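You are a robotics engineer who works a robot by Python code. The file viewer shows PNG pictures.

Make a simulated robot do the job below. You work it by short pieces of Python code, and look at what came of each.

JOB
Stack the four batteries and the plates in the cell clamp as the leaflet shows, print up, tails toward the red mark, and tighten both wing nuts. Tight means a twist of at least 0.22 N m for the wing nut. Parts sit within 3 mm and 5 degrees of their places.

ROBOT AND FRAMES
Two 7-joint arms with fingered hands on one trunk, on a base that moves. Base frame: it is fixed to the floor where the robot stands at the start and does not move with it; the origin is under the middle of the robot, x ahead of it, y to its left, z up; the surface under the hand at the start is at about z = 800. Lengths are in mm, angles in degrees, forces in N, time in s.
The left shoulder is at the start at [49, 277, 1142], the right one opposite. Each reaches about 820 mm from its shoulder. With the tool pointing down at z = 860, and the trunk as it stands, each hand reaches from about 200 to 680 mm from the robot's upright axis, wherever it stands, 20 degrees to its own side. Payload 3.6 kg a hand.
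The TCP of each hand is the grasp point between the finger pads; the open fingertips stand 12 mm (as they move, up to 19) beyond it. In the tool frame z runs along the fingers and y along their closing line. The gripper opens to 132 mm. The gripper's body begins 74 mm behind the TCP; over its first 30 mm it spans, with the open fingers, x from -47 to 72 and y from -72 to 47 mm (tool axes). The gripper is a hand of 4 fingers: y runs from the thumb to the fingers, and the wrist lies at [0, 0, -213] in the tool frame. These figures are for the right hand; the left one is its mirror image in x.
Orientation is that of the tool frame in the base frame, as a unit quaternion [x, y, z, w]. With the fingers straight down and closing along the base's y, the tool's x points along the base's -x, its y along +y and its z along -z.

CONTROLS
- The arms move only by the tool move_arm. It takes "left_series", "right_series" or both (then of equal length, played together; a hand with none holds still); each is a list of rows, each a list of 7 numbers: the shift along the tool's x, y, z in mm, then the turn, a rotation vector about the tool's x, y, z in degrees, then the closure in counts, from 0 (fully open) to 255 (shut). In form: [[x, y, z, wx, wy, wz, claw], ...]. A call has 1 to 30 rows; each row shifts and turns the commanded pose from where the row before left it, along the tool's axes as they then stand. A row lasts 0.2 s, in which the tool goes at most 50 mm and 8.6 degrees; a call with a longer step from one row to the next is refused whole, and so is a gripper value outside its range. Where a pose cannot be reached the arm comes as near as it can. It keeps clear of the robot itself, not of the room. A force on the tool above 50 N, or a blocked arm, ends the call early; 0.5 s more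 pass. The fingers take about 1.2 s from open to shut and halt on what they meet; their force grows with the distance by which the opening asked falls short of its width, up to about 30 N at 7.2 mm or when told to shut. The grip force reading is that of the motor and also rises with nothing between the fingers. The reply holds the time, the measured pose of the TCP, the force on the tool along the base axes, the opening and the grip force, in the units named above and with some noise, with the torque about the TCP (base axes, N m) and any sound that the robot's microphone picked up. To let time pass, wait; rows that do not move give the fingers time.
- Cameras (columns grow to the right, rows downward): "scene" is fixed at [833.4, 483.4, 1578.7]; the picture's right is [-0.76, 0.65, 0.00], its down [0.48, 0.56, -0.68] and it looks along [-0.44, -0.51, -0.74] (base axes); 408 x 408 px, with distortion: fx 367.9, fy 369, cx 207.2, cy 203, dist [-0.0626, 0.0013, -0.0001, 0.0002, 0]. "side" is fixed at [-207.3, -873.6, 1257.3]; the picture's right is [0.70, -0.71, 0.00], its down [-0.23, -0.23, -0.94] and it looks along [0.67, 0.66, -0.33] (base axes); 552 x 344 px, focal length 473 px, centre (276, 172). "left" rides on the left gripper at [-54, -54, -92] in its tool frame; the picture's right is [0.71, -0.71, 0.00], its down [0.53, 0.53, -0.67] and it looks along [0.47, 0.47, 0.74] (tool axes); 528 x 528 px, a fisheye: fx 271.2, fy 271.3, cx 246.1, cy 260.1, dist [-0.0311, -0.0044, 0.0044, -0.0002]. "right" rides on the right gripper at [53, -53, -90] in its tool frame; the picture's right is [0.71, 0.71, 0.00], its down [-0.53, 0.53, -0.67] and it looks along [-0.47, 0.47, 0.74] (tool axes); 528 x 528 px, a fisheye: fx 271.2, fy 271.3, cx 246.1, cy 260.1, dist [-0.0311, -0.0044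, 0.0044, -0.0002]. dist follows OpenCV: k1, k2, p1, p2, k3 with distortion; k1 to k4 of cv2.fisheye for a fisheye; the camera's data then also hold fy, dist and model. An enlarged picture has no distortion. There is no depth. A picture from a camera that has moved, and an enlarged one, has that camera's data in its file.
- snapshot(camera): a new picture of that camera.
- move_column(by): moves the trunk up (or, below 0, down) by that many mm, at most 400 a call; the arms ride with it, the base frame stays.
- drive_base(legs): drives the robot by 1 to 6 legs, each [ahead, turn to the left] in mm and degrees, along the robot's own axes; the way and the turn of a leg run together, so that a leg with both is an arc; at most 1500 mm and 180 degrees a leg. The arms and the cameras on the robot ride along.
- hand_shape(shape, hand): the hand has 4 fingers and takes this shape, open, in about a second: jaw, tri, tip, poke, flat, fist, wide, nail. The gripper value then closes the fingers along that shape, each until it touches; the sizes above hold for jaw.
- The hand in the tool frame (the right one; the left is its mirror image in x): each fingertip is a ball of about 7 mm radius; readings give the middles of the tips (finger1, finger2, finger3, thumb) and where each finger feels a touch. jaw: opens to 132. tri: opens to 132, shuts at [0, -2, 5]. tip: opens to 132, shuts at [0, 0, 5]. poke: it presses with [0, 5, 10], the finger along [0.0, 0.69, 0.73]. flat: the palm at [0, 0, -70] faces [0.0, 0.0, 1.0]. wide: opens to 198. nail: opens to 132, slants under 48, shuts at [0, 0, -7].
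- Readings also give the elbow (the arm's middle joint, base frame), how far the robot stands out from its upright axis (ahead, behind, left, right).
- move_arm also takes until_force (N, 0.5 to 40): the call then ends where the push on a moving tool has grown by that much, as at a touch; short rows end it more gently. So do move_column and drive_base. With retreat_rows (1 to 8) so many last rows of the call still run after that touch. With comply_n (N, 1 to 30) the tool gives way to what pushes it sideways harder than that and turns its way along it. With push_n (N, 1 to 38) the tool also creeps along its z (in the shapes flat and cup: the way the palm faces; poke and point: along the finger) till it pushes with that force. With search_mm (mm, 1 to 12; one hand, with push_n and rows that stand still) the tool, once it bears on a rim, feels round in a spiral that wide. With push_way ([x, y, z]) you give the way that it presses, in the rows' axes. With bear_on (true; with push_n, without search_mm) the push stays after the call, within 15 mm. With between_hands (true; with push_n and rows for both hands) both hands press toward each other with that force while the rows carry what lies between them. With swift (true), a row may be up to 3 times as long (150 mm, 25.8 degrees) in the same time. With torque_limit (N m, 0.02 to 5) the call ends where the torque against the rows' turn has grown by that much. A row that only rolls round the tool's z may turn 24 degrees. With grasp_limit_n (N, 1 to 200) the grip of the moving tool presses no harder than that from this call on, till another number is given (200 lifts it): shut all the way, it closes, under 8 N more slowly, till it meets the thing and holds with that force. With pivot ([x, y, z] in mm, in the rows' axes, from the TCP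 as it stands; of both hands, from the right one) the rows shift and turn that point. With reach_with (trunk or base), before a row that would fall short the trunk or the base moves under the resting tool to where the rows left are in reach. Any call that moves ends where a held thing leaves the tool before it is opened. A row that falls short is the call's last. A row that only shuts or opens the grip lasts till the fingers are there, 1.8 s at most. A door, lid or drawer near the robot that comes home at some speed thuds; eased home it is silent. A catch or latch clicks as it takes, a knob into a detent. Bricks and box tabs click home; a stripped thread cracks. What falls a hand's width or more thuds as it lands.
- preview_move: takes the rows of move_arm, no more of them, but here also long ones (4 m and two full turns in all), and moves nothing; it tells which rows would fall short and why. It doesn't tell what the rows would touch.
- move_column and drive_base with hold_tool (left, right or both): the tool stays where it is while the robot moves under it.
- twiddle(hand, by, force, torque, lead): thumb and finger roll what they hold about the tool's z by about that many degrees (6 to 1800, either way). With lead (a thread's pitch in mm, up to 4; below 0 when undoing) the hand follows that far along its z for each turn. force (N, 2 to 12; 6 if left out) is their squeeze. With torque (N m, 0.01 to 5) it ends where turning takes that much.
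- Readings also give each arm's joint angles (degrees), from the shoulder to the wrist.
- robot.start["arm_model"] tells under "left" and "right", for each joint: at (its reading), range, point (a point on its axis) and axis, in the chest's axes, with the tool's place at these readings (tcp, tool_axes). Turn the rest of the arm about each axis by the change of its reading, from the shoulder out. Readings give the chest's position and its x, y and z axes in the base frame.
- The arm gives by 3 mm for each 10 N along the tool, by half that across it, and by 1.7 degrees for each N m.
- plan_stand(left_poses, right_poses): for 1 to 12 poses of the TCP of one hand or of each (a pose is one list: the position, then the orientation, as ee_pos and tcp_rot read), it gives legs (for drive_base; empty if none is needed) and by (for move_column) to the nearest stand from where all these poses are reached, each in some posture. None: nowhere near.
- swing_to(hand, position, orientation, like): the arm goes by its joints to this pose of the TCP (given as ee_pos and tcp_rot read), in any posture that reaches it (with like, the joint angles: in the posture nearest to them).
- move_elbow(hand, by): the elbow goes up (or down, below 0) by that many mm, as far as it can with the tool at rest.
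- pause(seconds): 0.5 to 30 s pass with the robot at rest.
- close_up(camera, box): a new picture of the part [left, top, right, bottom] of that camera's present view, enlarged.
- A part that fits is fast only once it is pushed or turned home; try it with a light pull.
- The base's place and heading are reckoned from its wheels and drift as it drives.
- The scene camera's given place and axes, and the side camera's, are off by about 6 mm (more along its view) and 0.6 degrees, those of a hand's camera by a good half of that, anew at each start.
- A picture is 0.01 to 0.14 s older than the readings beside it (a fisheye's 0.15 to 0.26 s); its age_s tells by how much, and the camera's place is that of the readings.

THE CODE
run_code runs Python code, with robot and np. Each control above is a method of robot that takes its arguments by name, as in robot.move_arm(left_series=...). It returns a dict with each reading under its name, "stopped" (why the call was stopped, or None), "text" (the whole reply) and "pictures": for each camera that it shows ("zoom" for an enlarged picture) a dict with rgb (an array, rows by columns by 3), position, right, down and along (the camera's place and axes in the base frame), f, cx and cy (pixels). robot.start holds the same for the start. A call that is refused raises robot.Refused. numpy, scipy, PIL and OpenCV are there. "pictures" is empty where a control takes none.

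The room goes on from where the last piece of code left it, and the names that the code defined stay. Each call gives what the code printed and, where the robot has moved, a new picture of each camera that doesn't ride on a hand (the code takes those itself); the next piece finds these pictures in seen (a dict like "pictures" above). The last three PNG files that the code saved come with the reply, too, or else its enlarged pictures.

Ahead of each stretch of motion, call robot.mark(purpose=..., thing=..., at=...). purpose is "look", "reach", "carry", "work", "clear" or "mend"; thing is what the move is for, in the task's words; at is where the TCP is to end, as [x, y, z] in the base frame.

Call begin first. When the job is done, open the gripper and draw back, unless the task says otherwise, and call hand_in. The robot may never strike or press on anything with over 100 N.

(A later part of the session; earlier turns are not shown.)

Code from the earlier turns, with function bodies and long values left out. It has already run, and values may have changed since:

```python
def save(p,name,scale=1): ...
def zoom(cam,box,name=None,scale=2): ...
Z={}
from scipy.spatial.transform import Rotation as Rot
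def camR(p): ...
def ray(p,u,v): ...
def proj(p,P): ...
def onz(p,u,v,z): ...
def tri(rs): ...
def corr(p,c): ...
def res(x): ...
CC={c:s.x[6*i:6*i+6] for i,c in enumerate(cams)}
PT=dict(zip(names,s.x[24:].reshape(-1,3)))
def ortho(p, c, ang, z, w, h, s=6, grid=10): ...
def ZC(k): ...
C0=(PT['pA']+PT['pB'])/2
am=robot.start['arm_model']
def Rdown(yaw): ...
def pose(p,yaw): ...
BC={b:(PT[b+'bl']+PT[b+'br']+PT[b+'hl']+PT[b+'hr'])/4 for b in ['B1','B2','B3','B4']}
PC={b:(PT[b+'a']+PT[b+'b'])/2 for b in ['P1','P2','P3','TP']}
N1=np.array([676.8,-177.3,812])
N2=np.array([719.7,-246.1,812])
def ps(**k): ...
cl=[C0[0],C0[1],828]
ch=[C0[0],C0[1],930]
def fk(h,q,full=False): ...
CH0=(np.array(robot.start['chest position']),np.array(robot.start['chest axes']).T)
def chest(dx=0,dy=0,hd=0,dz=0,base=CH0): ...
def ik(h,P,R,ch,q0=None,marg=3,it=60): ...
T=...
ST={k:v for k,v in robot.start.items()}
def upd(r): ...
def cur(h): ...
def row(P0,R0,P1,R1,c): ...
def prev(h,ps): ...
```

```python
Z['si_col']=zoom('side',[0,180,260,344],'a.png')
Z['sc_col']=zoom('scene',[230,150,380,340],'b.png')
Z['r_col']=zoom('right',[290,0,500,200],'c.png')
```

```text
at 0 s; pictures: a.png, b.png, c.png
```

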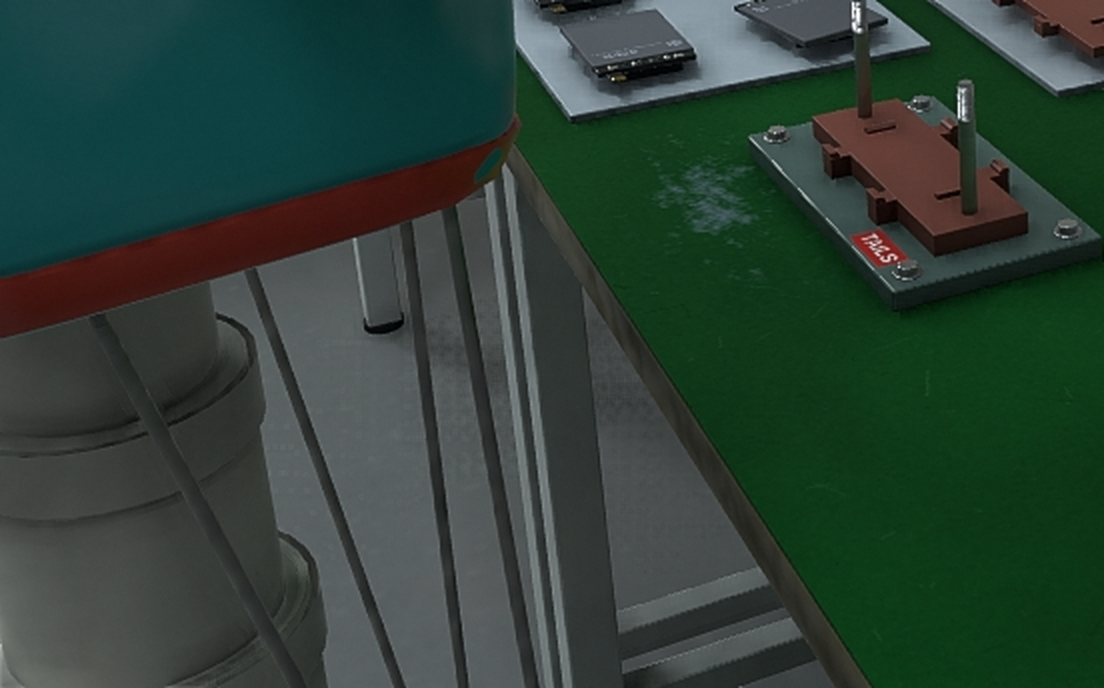

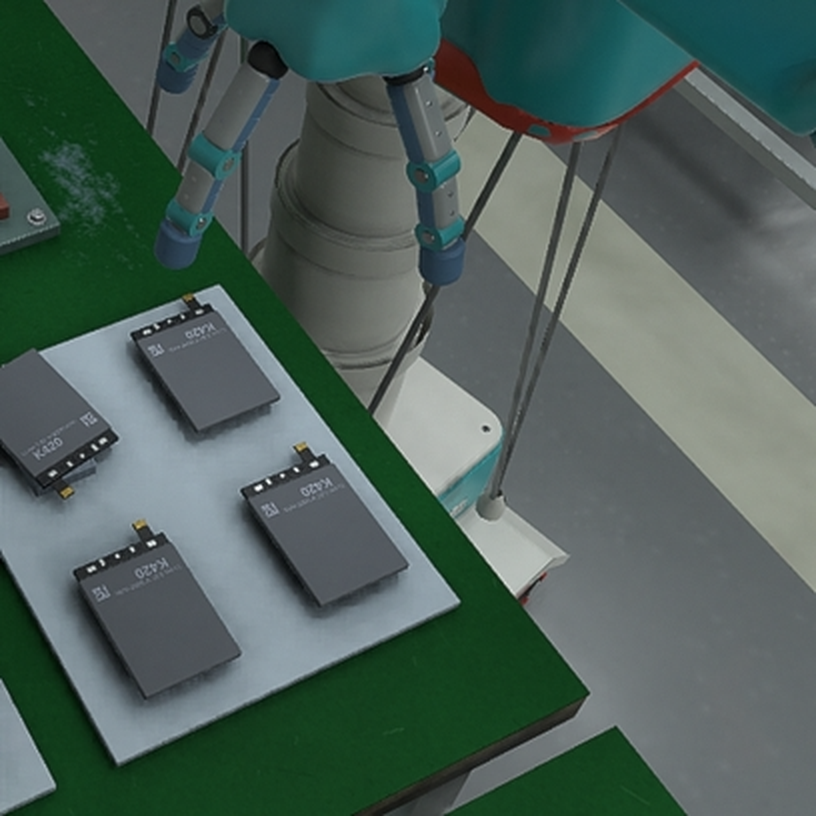

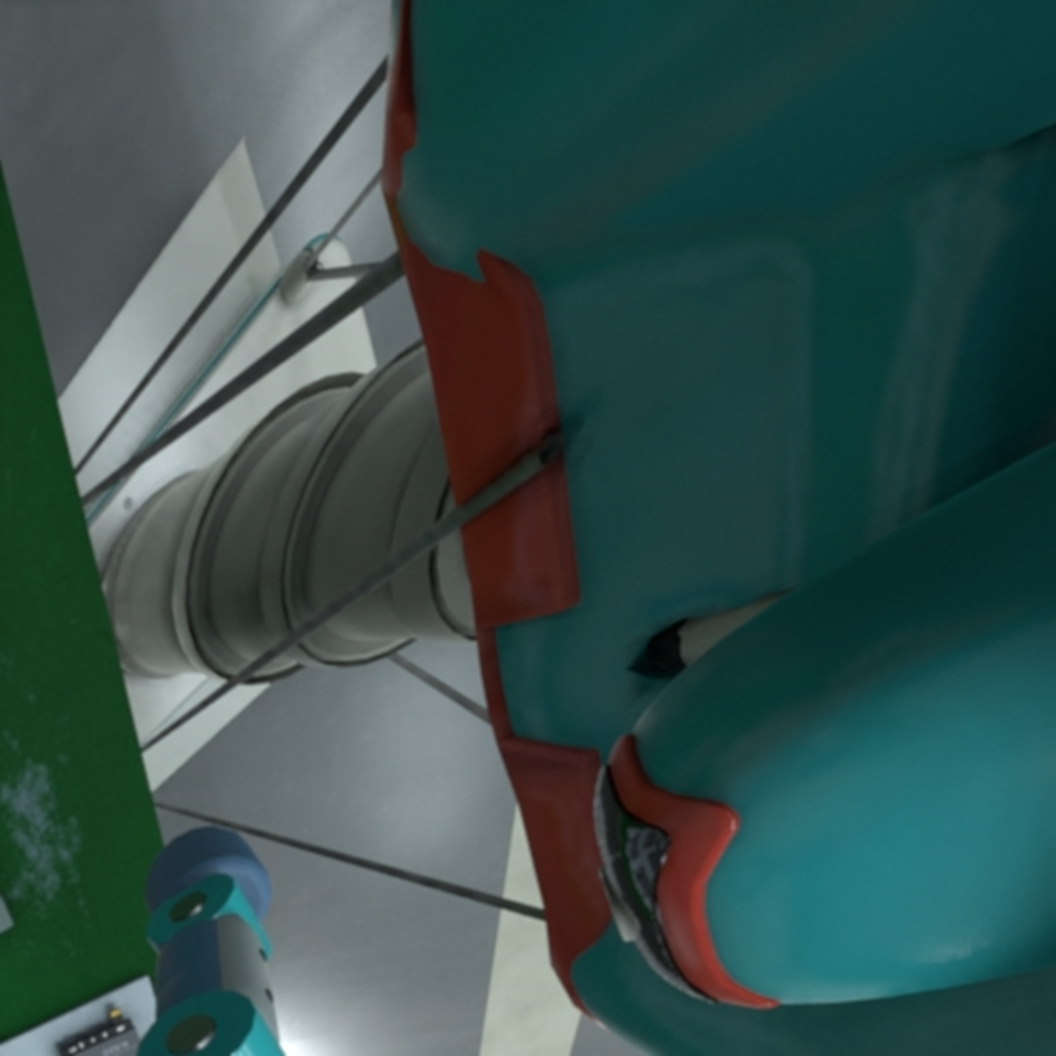

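```python
def R2(k,u,v): return ray(ZC(k),u/2,v/2)
print('corner',tri([R2('si_col',503,165),R2('r_col',395,205)]))
def plane(k,a,b):
    o,d=R2(k,*a);_,e=R2(k,*b);n=np.cross(d,e);n/=np.linalg.norm(n);return n,n@o
def lineat(p1,p2,z):
    A=np.array([p1[0],p2[0],[0,0,1]]);return np.linalg.solve(A,[p1[1],p2[1],z])
S=[((450,208),(530,688)),((405,220),(462,688)),((250,270),(400,688)),((97,315),(297,688))]
Rr=[((388,62),(77,472)),((400,262),(85,502)),((555,445),(143,750)),((545,915),(157,805))]
for i,s_ in enumerate(S):
    for j,r_ in enumerate(Rr):
        print(i,j,[np.round(lineat(plane('si_col',*s_),plane('r_col',*r_),z)) for z in (930,800,250)])
for uv in [(519,125),(512,0)]: print(uv,[ (lambda o,d:o+d*(y-o[1])/d[1])(*R2('si_col',*uv)) for y in (-170,-100,0)])
```

```text
corner (array([ 122.22, -149.54,  902.96]), [np.float64(6.842916199287738), np.float64(6.84291619928787)])
0 0 [array([  95., -169.,  930.]), array([ 100., -167.,  800.]), array([ 123., -157.,  250.])]
0 1 [array([ 110., -132.,  930.]), array([ 112., -136.,  800.]), array([ 123., -155.,  250.])]
0 2 [array([133., -76., 930.]), array([152., -42., 800.]), array([230., 103., 250.])]
0 3 [array([176.,  27., 930.]), array([183.,  34., 800.]), array([214.,  65., 250.])]
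1 0 [array([  78., -169.,  930.]), array([  77., -167.,  800.]), array([  73., -157.,  250.])]
1 1 [array([  95., -127.,  930.]), array([  92., -130.,  800.]), array([  79., -142.,  250.])]
1 2 [array([117., -73., 930.]), array([130., -38., 800.]), array([183., 110., 250.])]
1 3 [array([165.,  43., 930.]), array([169.,  57., 800.]), array([184., 113., 250.])]
2 0 [array([  12., -169.,  930.]), array([  32., -167.,  800.]), array([ 117., -157.,  250.])]
2 1 [array([  27., -108.,  930.]), array([  45., -117.,  800.]), array([ 118., -154.,  250.])]
2 2 [array([ 39., -61., 930.]), array([ 66., -28., 800.]), array([183., 110., 250.])]
2 3 [array([ 93., 159., 930.]), array([110., 150., 800.]), array([184., 113., 250.])]
3 0 [array([ -43., -169.,  930.]), array([ -12., -167.,  800.]), array([ 120., -157.,  250.])]
3 1 [array([-33., -90., 930.]), array([  -4., -102.,  800.]), array([ 121., -155.,  250.])]
3 2 [array([-28., -50., 930.]), array([  7., -18., 800.]), array([155., 115., 250.])]
3 3 [array([ 14., 283., 930.]), array([ 42., 258., 800.]), array([159., 152., 250.])]
(519, 125) [array([ 127.97, -170.  ,  922.98]), array([ 161.48, -100.  ,  890.29]), array([209.37,   0.  , 843.58])]
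(512, 0) [array([ 131.01, -170.  ,  976.26]), array([ 164.83, -100.  ,  948.86]), array([213.15,   0.  , 909.72])]
at 0 s; pictures: none, as the robot has not moved
```

```python
def table(st,spec):
    print(st)
    for h,ks in spec:
        for k in ks:
            q,e,el=ik(h,T[k],Rdown(90+st[2]),chest(*st),marg=2)
            print(' ',h,k,np.round(q),round(e,1),np.round(el))
T['B4h']=T['B4']+[0,0,80];T['B2h']=T['B2']+[0,0,80]
spec=[('left',['B1','B2','B2h','B3','B4','B4h','P1','P2','P3','TP','cl','clh']),('right',['P1','TP','N1','N2','cl','clh','pA','pB'])]
for st in [(78,-10,-15,0),(78,-10,-15,40),(70,-40,-15,0),(85,20,-15,0),(60,0,-8,0)]: table(st,spec)
```

```text
(78, -10, -15, 0)
  left B1 [  59.   53.  -68.  128. -110.   89.   -5.] 0.0 [ 470.  373. 1045.]
  left B2 [  35.   43.  -53.  142. -118.  113.   -0.] 22.6 [406. 376. 935.]
  left B2h [ 53.  45. -49. 142. -93. 113.  11.] 38.7 [ 466.  348. 1008.]
  left B3 [  44.   79.  -57.  130. -105.   80.  -29.] 0.0 [ 390.  492. 1093.]
  left B4 [   2.   54.  -11.  142. -117.  113.  -38.] 27.2 [272. 488. 934.]
  left B4h [-64. 124.  54. 142. -83.  62. -28.] 26.4 [ 339.  490. 1249.]
  left P1 [  70.   35.  -68.   90. -105.   88.  -23.] 0.1 [ 499.  265. 1054.]
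  left P2 [  58.   59.  -61.   97. -102.   85.  -42.] 0.2 [ 462.  401. 1066.]
  left P3 [  69.   41.  -62.   56. -102.   85.  -63.] 0.1 [ 499.  295. 1067.]
  left TP [  78.   19.  -67.   44. -103.   84.  -51.] 0.0 [ 494.  168. 1071.]
  left cl [  79.   10.  -79.  102. -105.   89.   16.] 0.0 [ 475.  124. 1058.]
  left clh [ 89.  13. -71. 105. -93.  93.  18.] 0.0 [ 484.  119. 1121.]
  right P1 [ 87. -11. -71.  33.  78. -83. -30.] 0.3 [ 347. -197. 1076.]
  right TP [ 93.   4. -92.  48. 106. -74. -30.] 187.7 [ 365. -336. 1136.]
  right N1 [ 86.  -3. -75.  24.  86. -76. -60.] 154.2 [ 342. -173. 1091.]
  right N2 [ 83.  17. -83.  50.  92. -74. -52.] 164.8 [ 349. -202. 1077.]
  right cl [ 70.  28. -75. 121.  71. -93.  14.] 0.0 [ 318. -425. 1036.]
  right clh [ 79.  30. -66. 124.  85. -98.  17.] 0.0 [ 334. -424. 1095.]
  right pA [ 70.  42. -64. 132.  81. -98.  12.] 0.0 [ 290. -485. 1071.]
  right pB [ 82.  19. -71. 113.  82. -95.  18.] 0.2 [ 355. -363. 1087.]
(78, -10, -15, 40)
  left B1 [  55.   51.  -71.  125. -116.   87.   -6.] 0.0 [ 462.  372. 1063.]
  left B2 [  24.   41.  -52.  142. -133.  113.   -9.] 7.4 [355. 392. 939.]
  left B2h [  45.   44.  -52.  142. -105.  113.    6.] 33.0 [ 441.  361. 1011.]
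  left B3 [  41.   75.  -61.  127. -111.   76.  -29.] 0.1 [ 391.  487. 1111.]
  left B4 [  -6.   45.  -12.  142. -132.  113.  -46.] 11.9 [225. 470. 939.]
  left B4h [   9.   60.  -10.  142. -103.  113.  -32.] 37.5 [ 307.  498. 1009.]
  left P1 [  67.   33.  -70.   87. -108.   84.  -25.] 0.0 [ 493.  262. 1073.]
  left P2 [  56.   56.  -63.   94. -106.   81.  -43.] 0.0 [ 459.  395. 1087.]
  left P3 [  67.   38.  -63.   51. -103.   81.  -66.] 0.0 [ 496.  285. 1088.]
  left TP [  76.   16.  -68.   38. -104.   80.  -54.] 0.1 [ 485.  155. 1092.]
  left cl [  75.    9.  -82.   99. -110.   86.   14.] 0.0 [ 467.  126. 1071.]
  left clh [ 85.  12. -75. 104. -99.  91.  17.] 0.1 [ 482.  121. 1133.]
  right P1 [ 85. -18. -71.  21.  77. -78. -36.] 0.1 [ 333. -170. 1100.]
  right TP [ 93.  37. -99. 118. 102. -53.   5.] 101.5 [ 332. -163. 1108.]
  right N1 [ 89. -21. -70.   4.  88. -71. -80.] 135.8 [ 346. -200. 1105.]
  right N2 [ 84.  -9. -80.  16.  97. -73. -81.] 300.5 [ 326. -155. 1100.]
  right cl [ 65.  27. -78. 118.  65. -91.  12.] 0.2 [ 309. -424. 1052.]
  right clh [ 75.  29. -70. 123.  79. -96.  16.] 0.1 [ 328. -425. 1108.]
  right pA [ 66.  41. -69. 131.  74. -96.  10.] 0.0 [ 282. -485. 1086.]
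  right pB [ 77.  18. -75. 111.  76. -93.  17.] 0.0 [ 349. -363. 1101.]
(70, -40, -15, 0)
  left B1 [  56.   58.  -66.  130. -109.   88.   -9.] 0.0 [ 448.  374. 1051.]
  left B2 [  29.   47.  -45.  142. -117.  113.   -9.] 29.0 [373. 380. 934.]
  left B2h [ 47.  51. -42. 142. -91. 113.   3.] 45.7 [ 438.  361. 1007.]
  left B3 [  41.   83.  -56.  128. -104.   76.  -34.] 0.0 [ 364.  477. 1108.]
  left B4 [  -6.   53.   -2.  142. -118.  113.  -46.] 19.7 [231. 469. 935.]
  left B4h [-64. 115.  53. 142. -85.  66. -35.] 20.4 [ 295.  489. 1234.]
  left P1 [  68.   40.  -67.   93. -105.   88.  -26.] 0.1 [ 489.  262. 1054.]
  left P2 [  56.   62.  -59.   97. -102.   84.  -46.] 0.0 [ 444.  388. 1070.]
  left P3 [  68.   43.  -61.   55. -101.   84.  -67.] 0.2 [ 489.  280. 1068.]
  left TP [  76.   24.  -66.   49. -103.   85.  -52.] 0.2 [ 491.  167. 1068.]
  left cl [  77.   16.  -78.  108. -106.   89.   16.] 0.2 [ 477.  123. 1054.]
  left clh [ 87.  18. -71. 111. -93.  93.  19.] 0.0 [ 487.  117. 1118.]
  right P1 [ 91. -20. -70.  18.  79. -81. -35.] 63.4 [ 320. -171. 1100.]
  right TP [ 94. -10. -87.  22. 107. -78. -59.] 192.2 [ 358. -293. 1113.]
  right N1 [ 92. -21. -69.   4.  87. -76. -76.] 105.6 [ 347. -260. 1075.]
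  right N2 [ 88.  -6. -86.  22. 103. -79. -77.] 285.4 [ 319. -182. 1069.]
  right cl [ 72.  23. -76. 116.  72. -92.  15.] 0.0 [ 324. -426. 1040.]
  right clh [ 82.  25. -67. 119.  85. -97.  18.] 0.0 [ 339. -425. 1099.]
  right pA [ 73.  36. -67. 128.  81. -98.  15.] 0.0 [ 304. -487. 1074.]
  right pB [ 84.  14. -72. 107.  82. -94.  18.] 0.0 [ 353. -363. 1092.]
(85, 20, -15, 0)
  left B1 [  62.   47.  -70.  126. -110.   90.   -1.] 0.0 [ 489.  371. 1042.]
  left B2 [  40.   38.  -59.  142. -120.  113.    7.] 12.8 [429. 373. 935.]
  left B2h [ 57.  38. -53. 142. -95. 113.  18.] 28.3 [ 484.  339. 1008.]
  left B3 [  47.   73.  -60.  131. -107.   83.  -23.] 0.0 [ 416.  502. 1079.]
  left B4 [  10.   53.  -22.  142. -116.  113.  -29.] 31.2 [315. 501. 933.]
  left B4h [ 26.  63. -19. 142. -90. 113. -18.] 47.8 [ 379.  507. 1005.]
  left P1 [  72.   30.  -70.   86. -105.   87.  -22.] 0.0 [ 507.  267. 1055.]
  left P2 [  60.   55.  -62.   97. -103.   86.  -38.] 0.1 [ 478.  411. 1062.]
  left P3 [  71.   38.  -63.   55. -102.   85.  -60.] 0.1 [ 509.  307. 1067.]
  left TP [  80.   13.  -67.   37. -102.   83.  -52.] 0.1 [ 491.  165. 1074.]
  left cl [  81.    5.  -79.   95. -104.   88.   15.] 0.0 [ 469.  126. 1062.]
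  left clh [ 91.   8. -72.  98. -93.  92.  17.] 0.1 [ 478.  122. 1124.]
  right P1 [ 84.  -3. -71.  47.  76. -85. -25.] 0.0 [ 364. -217. 1069.]
  right TP [ 95. -21. -81.   4. 104. -86. -96.] 73.4 [ 363. -186. 1093.]
  right N1 [ 91. -17. -69.   4.  86. -77. -79.] 50.8 [ 367. -230. 1076.]
  right N2 [ 78.   3. -34.  19.  43. -84. -66.] 103.2 [ 332. -324.  994.]
  right cl [ 67.  34. -73. 125.  71. -94.  12.] 0.0 [ 308. -424. 1033.]
  right clh [ 76.  36. -64. 128.  86. -99.  15.] 0.0 [ 325. -423. 1091.]
  right pA [ 67.  47. -62. 135.  82. -98.   8.] 0.0 [ 273. -482. 1070.]
  right pB [ 79.  24. -70. 118.  81. -96.  18.] 0.1 [ 352. -362. 1083.]
(60, 0, -8, 0)
  left B1 [  65.   43.  -70.  116. -108.   89.   -6.] 0.2 [ 429.  374. 1045.]
  left B2 [  59.   47.  -74.  139. -114.   93.   11.] 0.0 [ 411.  404. 1031.]
  left B2h [  55.   41.  -50.  142. -100.  113.   12.] 2.6 [ 410.  381. 1006.]
  left B3 [  53.   65.  -61.  119. -105.   85.  -27.] 0.1 [ 364.  486. 1067.]
  left B4 [  42.   75.  -59.  142. -111.   84.  -14.] 0.0 [ 314.  529. 1072.]
  left B4h [ 31.  61. -23. 142. -97. 113. -17.] 10.4 [ 312.  506. 1006.]
  left P1 [  76.   22.  -70.   72. -104.   86.  -27.] 0.0 [ 451.  248. 1060.]
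  left P2 [  66.   45.  -64.   82. -103.   86.  -42.] 0.2 [ 431.  379. 1060.]
  left P3 [ 81.  18. -67.  18. -99.  81. -75.] 7.2 [ 443.  177. 1088.]
  left TP [ 86.   1. -75.  23. -94.  79. -59.] 126.5 [ 377.   61. 1089.]
  left cl [  82.    3.  -78.   90. -104.   87.   12.] 0.0 [ 424.  142. 1064.]
  left clh [ 92.   7. -71.  94. -93.  92.  14.] 0.1 [ 434.  140. 1125.]
  right P1 [ 82.   1. -70.  47.  76. -85. -30.] 0.0 [ 371. -223. 1068.]
  right TP [ 89.  -4. -83.  18.  97. -79. -52.] 113.9 [ 382. -282. 1099.]
  right N1 [ 85.   2. -76.   8.  89. -79. -68.] 37.7 [ 378. -300. 1078.]
  right N2 [ 96.  -5. -36.   4.  54. -67. -90.] 111.6 [ 378. -254. 1081.]
  right cl [ 66.  36. -72. 125.  71. -94.   9.] 0.0 [ 328. -426. 1033.]
  right clh [ 75.  38. -63. 128.  85. -99.  13.] 0.0 [ 345. -424. 1089.]
  right pA [ 65.  50. -61. 136.  82. -98.   6.] 0.0 [ 298. -486. 1070.]
  right pB [ 78.  27. -69. 117.  81. -96.  14.] 0.1 [ 368. -363. 1081.]
at 0 s; pictures: none, as the robot has not moved
```

```python
robot.mark(purpose='reach',thing='first battery',at=[341.5,122.5,822])
r=upd(robot.hand_shape(shape='tip',hand='left')); print(r['text'])
Z['sc_hand']=zoom('scene',[235,110,345,230],'a.png')
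r=robot.snapshot(camera='left'); print(r['text']); save(r['pictures']['left'],'b.png',2); L0=r['pictures']['left']
print(r.keys())
```

```text
time_s: 0.9
left_ee_pos: [425.5, 213.5, 1123.0]
left_tcp_rot: [0.001, 1.0, -0.001, -0.001]
left_force: [0.0, -0.5, -0.5]
left_moment: [0.02, 0.03, 0.02]
left_grip_width: 132.1
left_gripper_force: 0.0
left_shape: tip
left_fingertips: [[-95.3, -0.3, -8.4], [-0.2, 72.8, 5.2], [94.4, 0.2, -8.1], [0.2, -73.0, 5.2]]
left_joint angles: [91.3, 57.3, -48.4, 100.7, -73.4, 114.6, -21.4]
left_elbow: [304.1, 441.9, 1212.7]
right_ee_pos: [333.7, -119.1, 1092.3]
right_tcp_rot: [0.0, 1.0, 0.0, -0.001]
right_force: [-0.6, -0.1, 0.3]
right_moment: [-0.03, -0.01, 0.0]
right_grip_width: 131.8
right_gripper_force: 0.1
right_shape: jaw
right_fingertips: [[71.9, 0.3, 5.2], [0.0, 72.5, 4.8], [-72.2, 0.3, 5.0], [0.7, -73.1, 5.8]]
right_joint angles: [91.8, 44.4, -46.6, 116.9, 110.2, -110.8, 6.9]
right_elbow: [340.8, -385.9, 1196.7]
trunk travel left (down, up): [-400.0, 276.0]
robot x, y, heading: [2.2, -1.6, -0.1]
stands out: [529.0, 260.0, 518.0, 454.0]
chest position: [10.3, 0.9, 1122.6]
chest axes: [[0.9992, 0.0, -0.039], [0.0, 1.0, 0.0], [0.039, 0.0, 0.9992]]
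taken
dict_keys(['stopped', 'text', 'taken', 'pictures'])
at 1 s; pictures: scene, side, a.png, b.png
```

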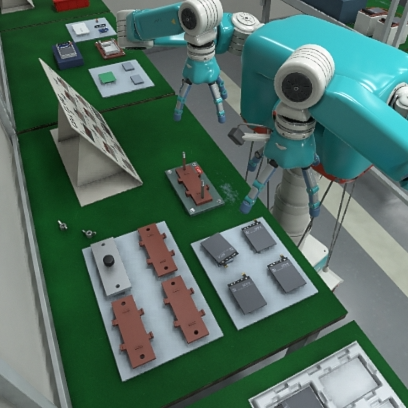

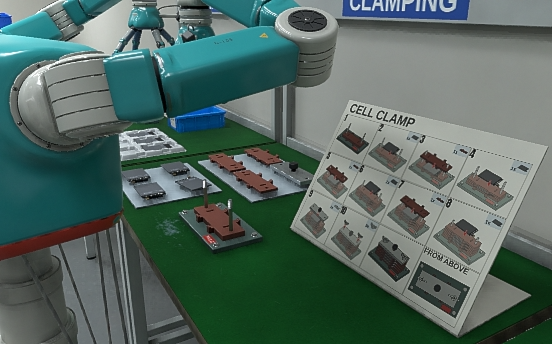

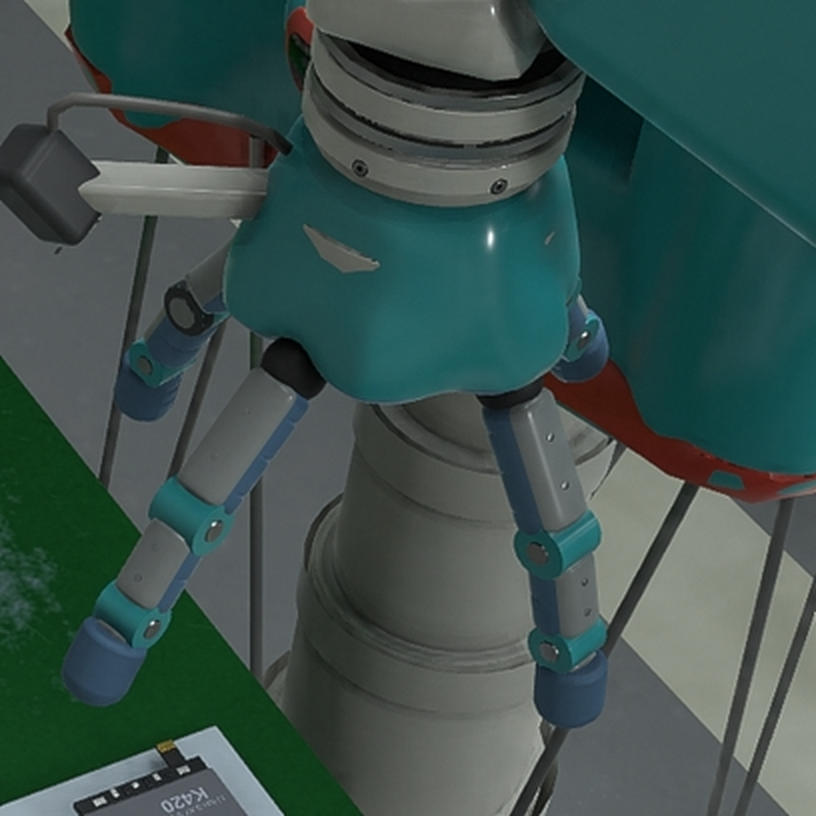

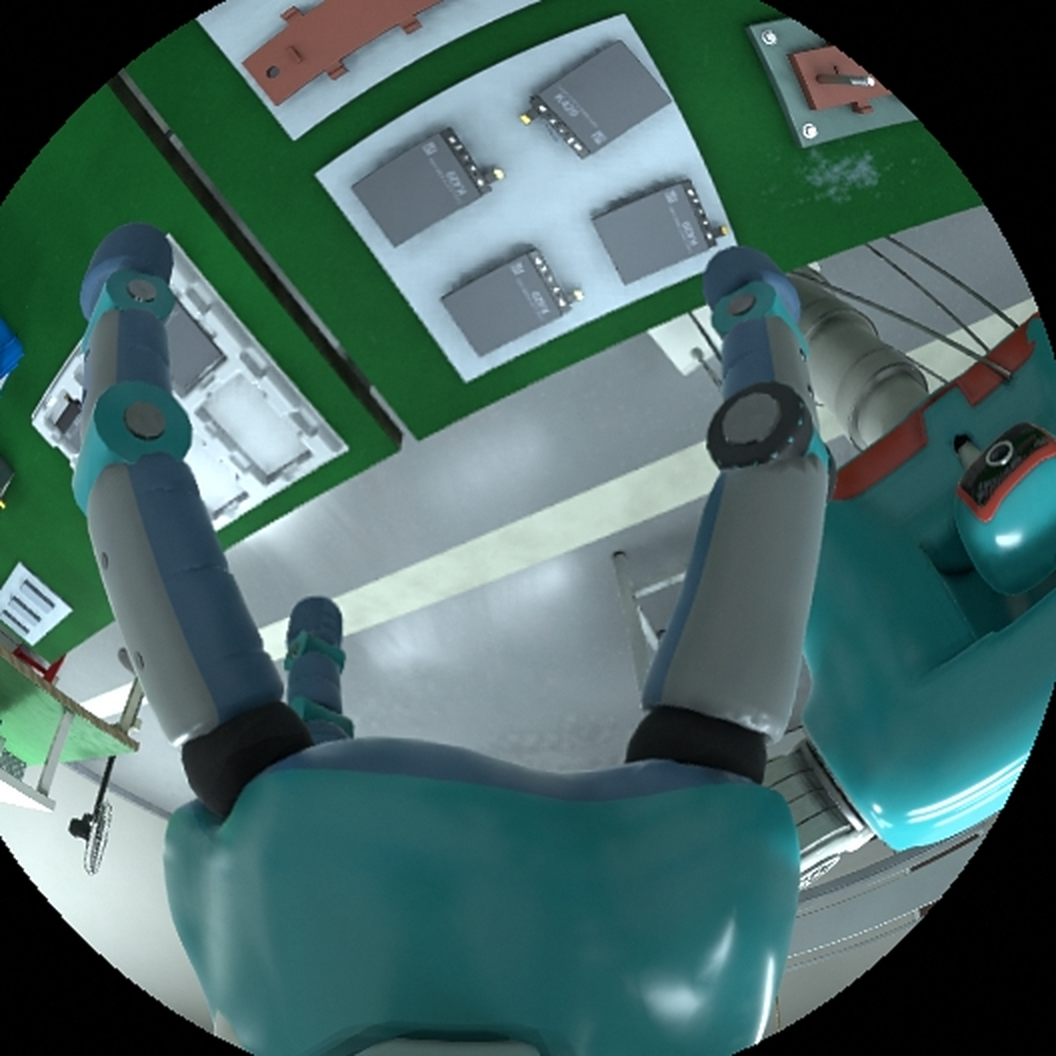

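```python
from scipy.interpolate import PchipInterpolator
def yaw_of(R): return np.degrees(np.arctan2(R[1,1],R[0,1]))
def cnt(w): return float(np.clip(round((132-w)/132*255),0,255))
CMD={}   # commanded pose: position, yaw (unwrapped), claw
def path_rows(h,wps,claw=None,step=38.,rot=7.5,n=None,P0=None,R0=None,y0=None):
    # wps: list of (position,yaw); smooth path from the present pose
    P,R=cur(h)
    if P0 is not None: P,R=np.array(P0,float),R0
    y=yaw_of(R); ref=CMD.get(h,{}).get('yaw',y) if y0 is None else y0
    y+=360*round((ref-y)/360)
    K=np.array([np.r_[P,y]]+[np.r_[p,w] for p,w in wps])
    seg=np.maximum(np.linalg.norm(np.diff(K[:,:3],axis=0),axis=1)/step,np.abs(np.diff(K[:,3]))/rot)+1e-6
    s=np.r_[0,np.cumsum(seg)]; f=PchipInterpolator(s,K,axis=0)
    ss=np.linspace(0,s[-1],400); Q=f(ss)
    c=np.r_[0,np.cumsum(np.maximum(np.linalg.norm(np.diff(Q[:,:3],axis=0),axis=1)/step,np.abs(np.diff(Q[:,3]))/rot)+1e-9)]
    N=n or int(np.ceil(c[-1]+1))
    w=np.ones(N)
    if N>=3: w[0]=w[-1]=0.5
    t=np.cumsum(w)/w.sum()*c[-1]; Q=f(np.interp(t,c,ss))
    c0=CMD.get(h,{}).get('claw',0); c1=c0 if claw is None else claw
    rows=[]; Re=Rdown(y).T@R
    for i,q in enumerate(Q):
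        fr=min(1,(i+1)/max(1,N*0.7))
        R1=Rdown(q[3])@Rot.from_rotvec(Rot.from_matrix(Re).as_rotvec()*(1-fr)).as_matrix()
        rows.append(row(P,R,q[:3],R1,c0+(c1-c0)*fr)); P,R=q[:3],R1
    return rows,dict(pos=K[-1,:3],yaw=K[-1,3],claw=c1)
def brief(r,h='left'):
    P,R=cur(h)
    print('t',r['time_s'],'stopped',r['stopped'],'|',h,P,'yaw %.2f'%yaw_of(R),'tilt',np.degrees(R[:2,2]),'F',r[h+'_force'],'M',r[h+'_moment'],'w',r[h+'_grip_width'],'gf',r[h+'_gripper_force'])
    print('  q',r[h+'_joint angles'],'tips',r[h+'_fingertips'],'chest',r['chest position'],'base',r['robot x, y, heading'])
    known=set(robot.start.keys())
    for l in r['text'].split('\n'):
        if l.split(':')[0] not in known: print('  >>',l)
rl,cl_=path_rows('left',[((352,135,960),170),((341.5,122.5,885),180.2)],claw=cnt(82))
rr,cr_=path_rows('right',[((290,-440,1070),90)],n=len(rl))
print(len(rl)); print(robot.preview_move(left_series=rl,right_series=rr)['text'])
# and onward: down, up, to the clamp
P,R=np.array([341.5,122.5,885]),Rdown(180.2); ex=[]
for p in [(341.5,122.5,822),(341.5,122.5,900),(351,-60,925),(351,-138,925),(351,-138,830),(351,-138,925),(373,248,900),(373,248,822),(373,248,900),(615,157,900),(615,157,823)]:
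    ex.append(row(P,R,p,R,100)); P=np.array(p,float)
print(robot.preview_move(left_series=rl+ex,right_series=rr+[[0]*7]*len(ex))['text'])
```

```text
14
every row is in reach
left fingertips at the last pose, as now bent (base frame): [[340.0, 218.0, 895.0], [268.0, 124.0, 882.0], [341.0, 30.0, 895.0], [414.0, 125.0, 882.0]]
right fingertips at the last pose, as now bent (base frame): [[217.0, -440.0, 1067.0], [289.0, -368.0, 1067.0], [361.0, -440.0, 1068.0], [289.0, -513.0, 1067.0]]
every row is in reach
left fingertips at the last pose, as now bent (base frame): [[614.0, 253.0, 834.0], [541.0, 159.0, 820.0], [615.0, 65.0, 833.0], [687.0, 160.0, 820.0]]
right fingertips at the last pose, as now bent (base frame): [[217.0, -440.0, 1067.0], [289.0, -368.0, 1067.0], [361.0, -440.0, 1068.0], [289.0, -513.0, 1067.0]]
at 1 s; pictures: scene, side
```

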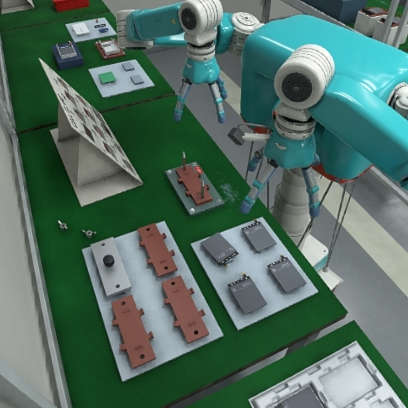

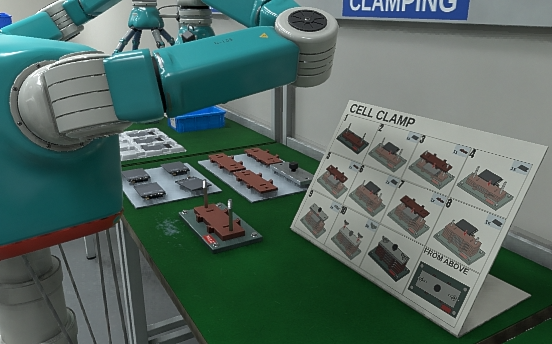

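```python
rl,cl_=path_rows('left',[((350,132,960),170),((341.5,122.5,865),180.2)],claw=cnt(82))
rr,cr_=path_rows('right',[((290,-440,1070),90)],n=len(rl))
robot.mark(purpose='reach',thing='first battery',at=[341.5,122.5,822])
r=upd(robot.move_arm(left_series=rl,right_series=rr)); CMD['left']=cl_; CMD['right']=cr_
brief(r); brief(r,'right'); print(r['pictures'].keys())
L1=robot.snapshot(camera='left')['pictures']['left']; save(L1,'a.png',2); print({a:b for a,b in L1.items() if a!='rgb'})
Z['si_1']=zoom('side',[110,150,210,215],'b.png')
Z['sc_1']=zoom('scene',[215,190,305,280],'c.png')
```

```text
t 5.2 stopped None | left [342.  123.  867.3] yaw -179.84 tilt [-0.08 -0.08] F [0.3, 0.6, -0.3] M [-0.01, 0.01, -0.01] w 81.4 gf 0.1
  q [87.7, 46.8, -87.8, 123.8, -94.6, 75.0, 94.9] tips [[-90.0, 0.0, -3.7], [0.2, 46.6, 5.4], [92.9, 0.2, -5.7], [0.2, -46.8, 4.4]] chest [10.0, 0.8, 1122.5] base [2.2, -1.6, -0.1]
  >> left joints allow a turn about the tool's z of: [260.0, -80.0]
  >> right joints allow a turn about the tool's z of: [230.0, -110.0]
t 5.2 stopped None | right [ 289.3 -439.4 1071.6] yaw 90.00 tilt [-0.11  0.  ] F [-0.2, 1.2, 0.3] M [0.0, -0.01, 0.02] w 131.8 gf 0.1
  q [69.4, 116.4, -49.5, 125.4, 118.6, -93.8, -58.3] tips [[71.9, 0.3, 5.2], [0.0, 72.5, 4.8], [-72.2, 0.3, 5.0], [0.7, -73.1, 5.8]] chest [10.0, 0.8, 1122.5] base [2.2, -1.6, -0.1]
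  >> left joints allow a turn about the tool's z of: [260.0, -80.0]
  >> right joints allow a turn about the tool's z of: [230.0, -110.0]
dict_keys([])
{'position': array([395.5, 178.1, 958.3]), 'right': array([ 0.71, -0.71,  0.  ]), 'down': array([-0.53, -0.53,  0.67]), 'along': array([-0.47, -0.47, -0.74]), 'f': 271.2, 'cx': 246.1, 'cy': 260.1, 'fy': 271.3, 'dist': array([-0.03, -0.  ,  0.  , -0.  ]), 'model': 'fisheye', 'age_s': 0.208}
at 5 s; pictures: scene, side, a.png, b.png, c.png
```

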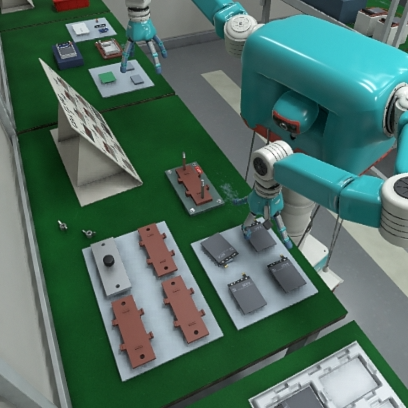

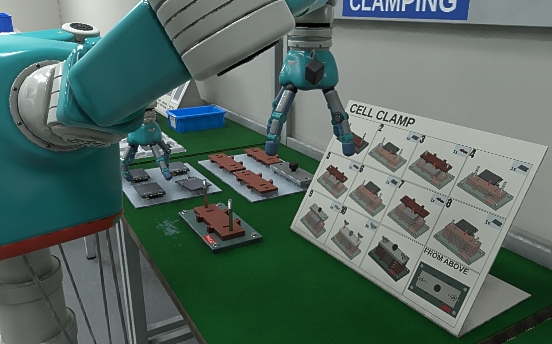

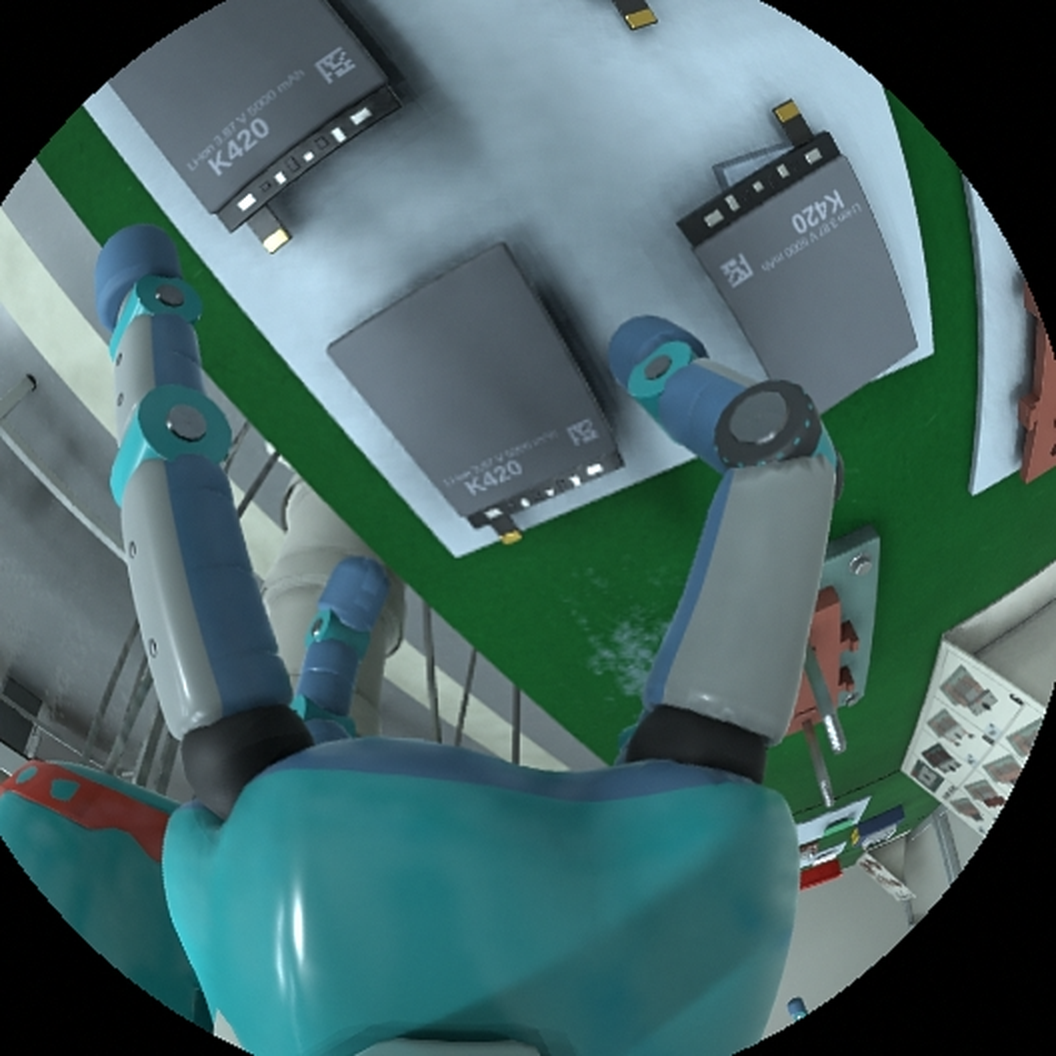

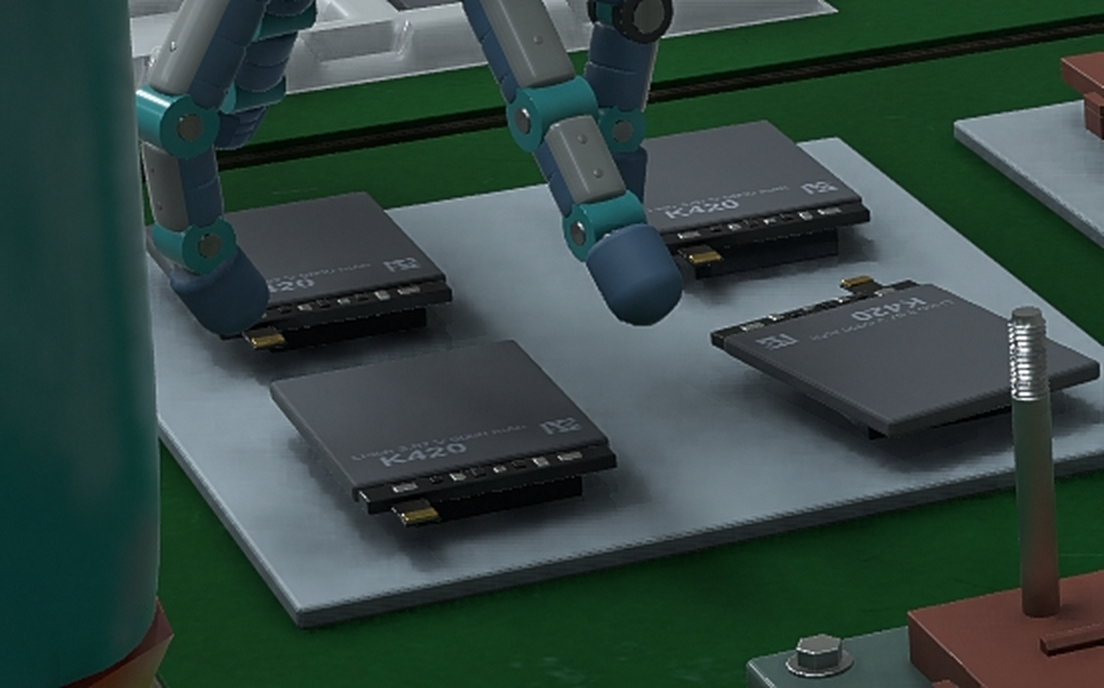

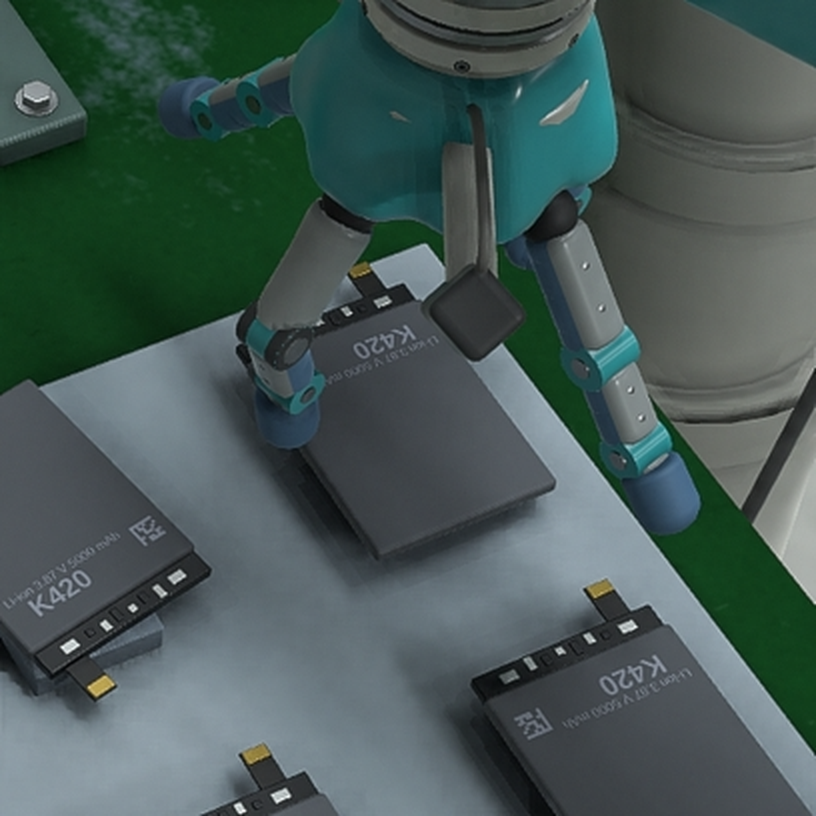

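```python
Z['l_1a']=zoom('left',[150,110,325,285],'a.png')
Z['l_1b']=zoom('left',[310,0,485,215],'b.png')
Z['l_1c']=zoom('left',[70,0,220,140],'c.png')
P,R=cur('left'); print(R.T@(L1['position']-P), camR(L1)@R)
tips=np.array(ST['left_fingertips'])@R.T+P; print(tips)
for k in ['si_1','sc_1']: print(k,proj(ZC(k),tips)*2)
print(proj(corr(L1,CC['l']),tips)*2)
```

```text
[-54.82 -53.53 -91.15] [[ 0.71 -0.71 -0.  ]
 [ 0.53  0.53 -0.67]
 [ 0.47  0.47  0.75]]
[[341.75 213.   870.87]
 [295.39 122.66 861.97]
 [342.07  30.11 873.13]
 [388.79 122.93 862.83]]
si_1 [[228.55 120.48]
 [244.35 291.55]
 [645.14 295.83]
 [600.83 193.36]]
sc_1 [[659.06 499.18]
 [521.93 238.36]
 [184.57 107.48]
 [290.29 402.18]]
[[145.96 263.33]
 [376.8  590.62]
 [700.34 678.4 ]
 [664.71 371.88]]
at 5 s; pictures: a.png, b.png, c.png
```

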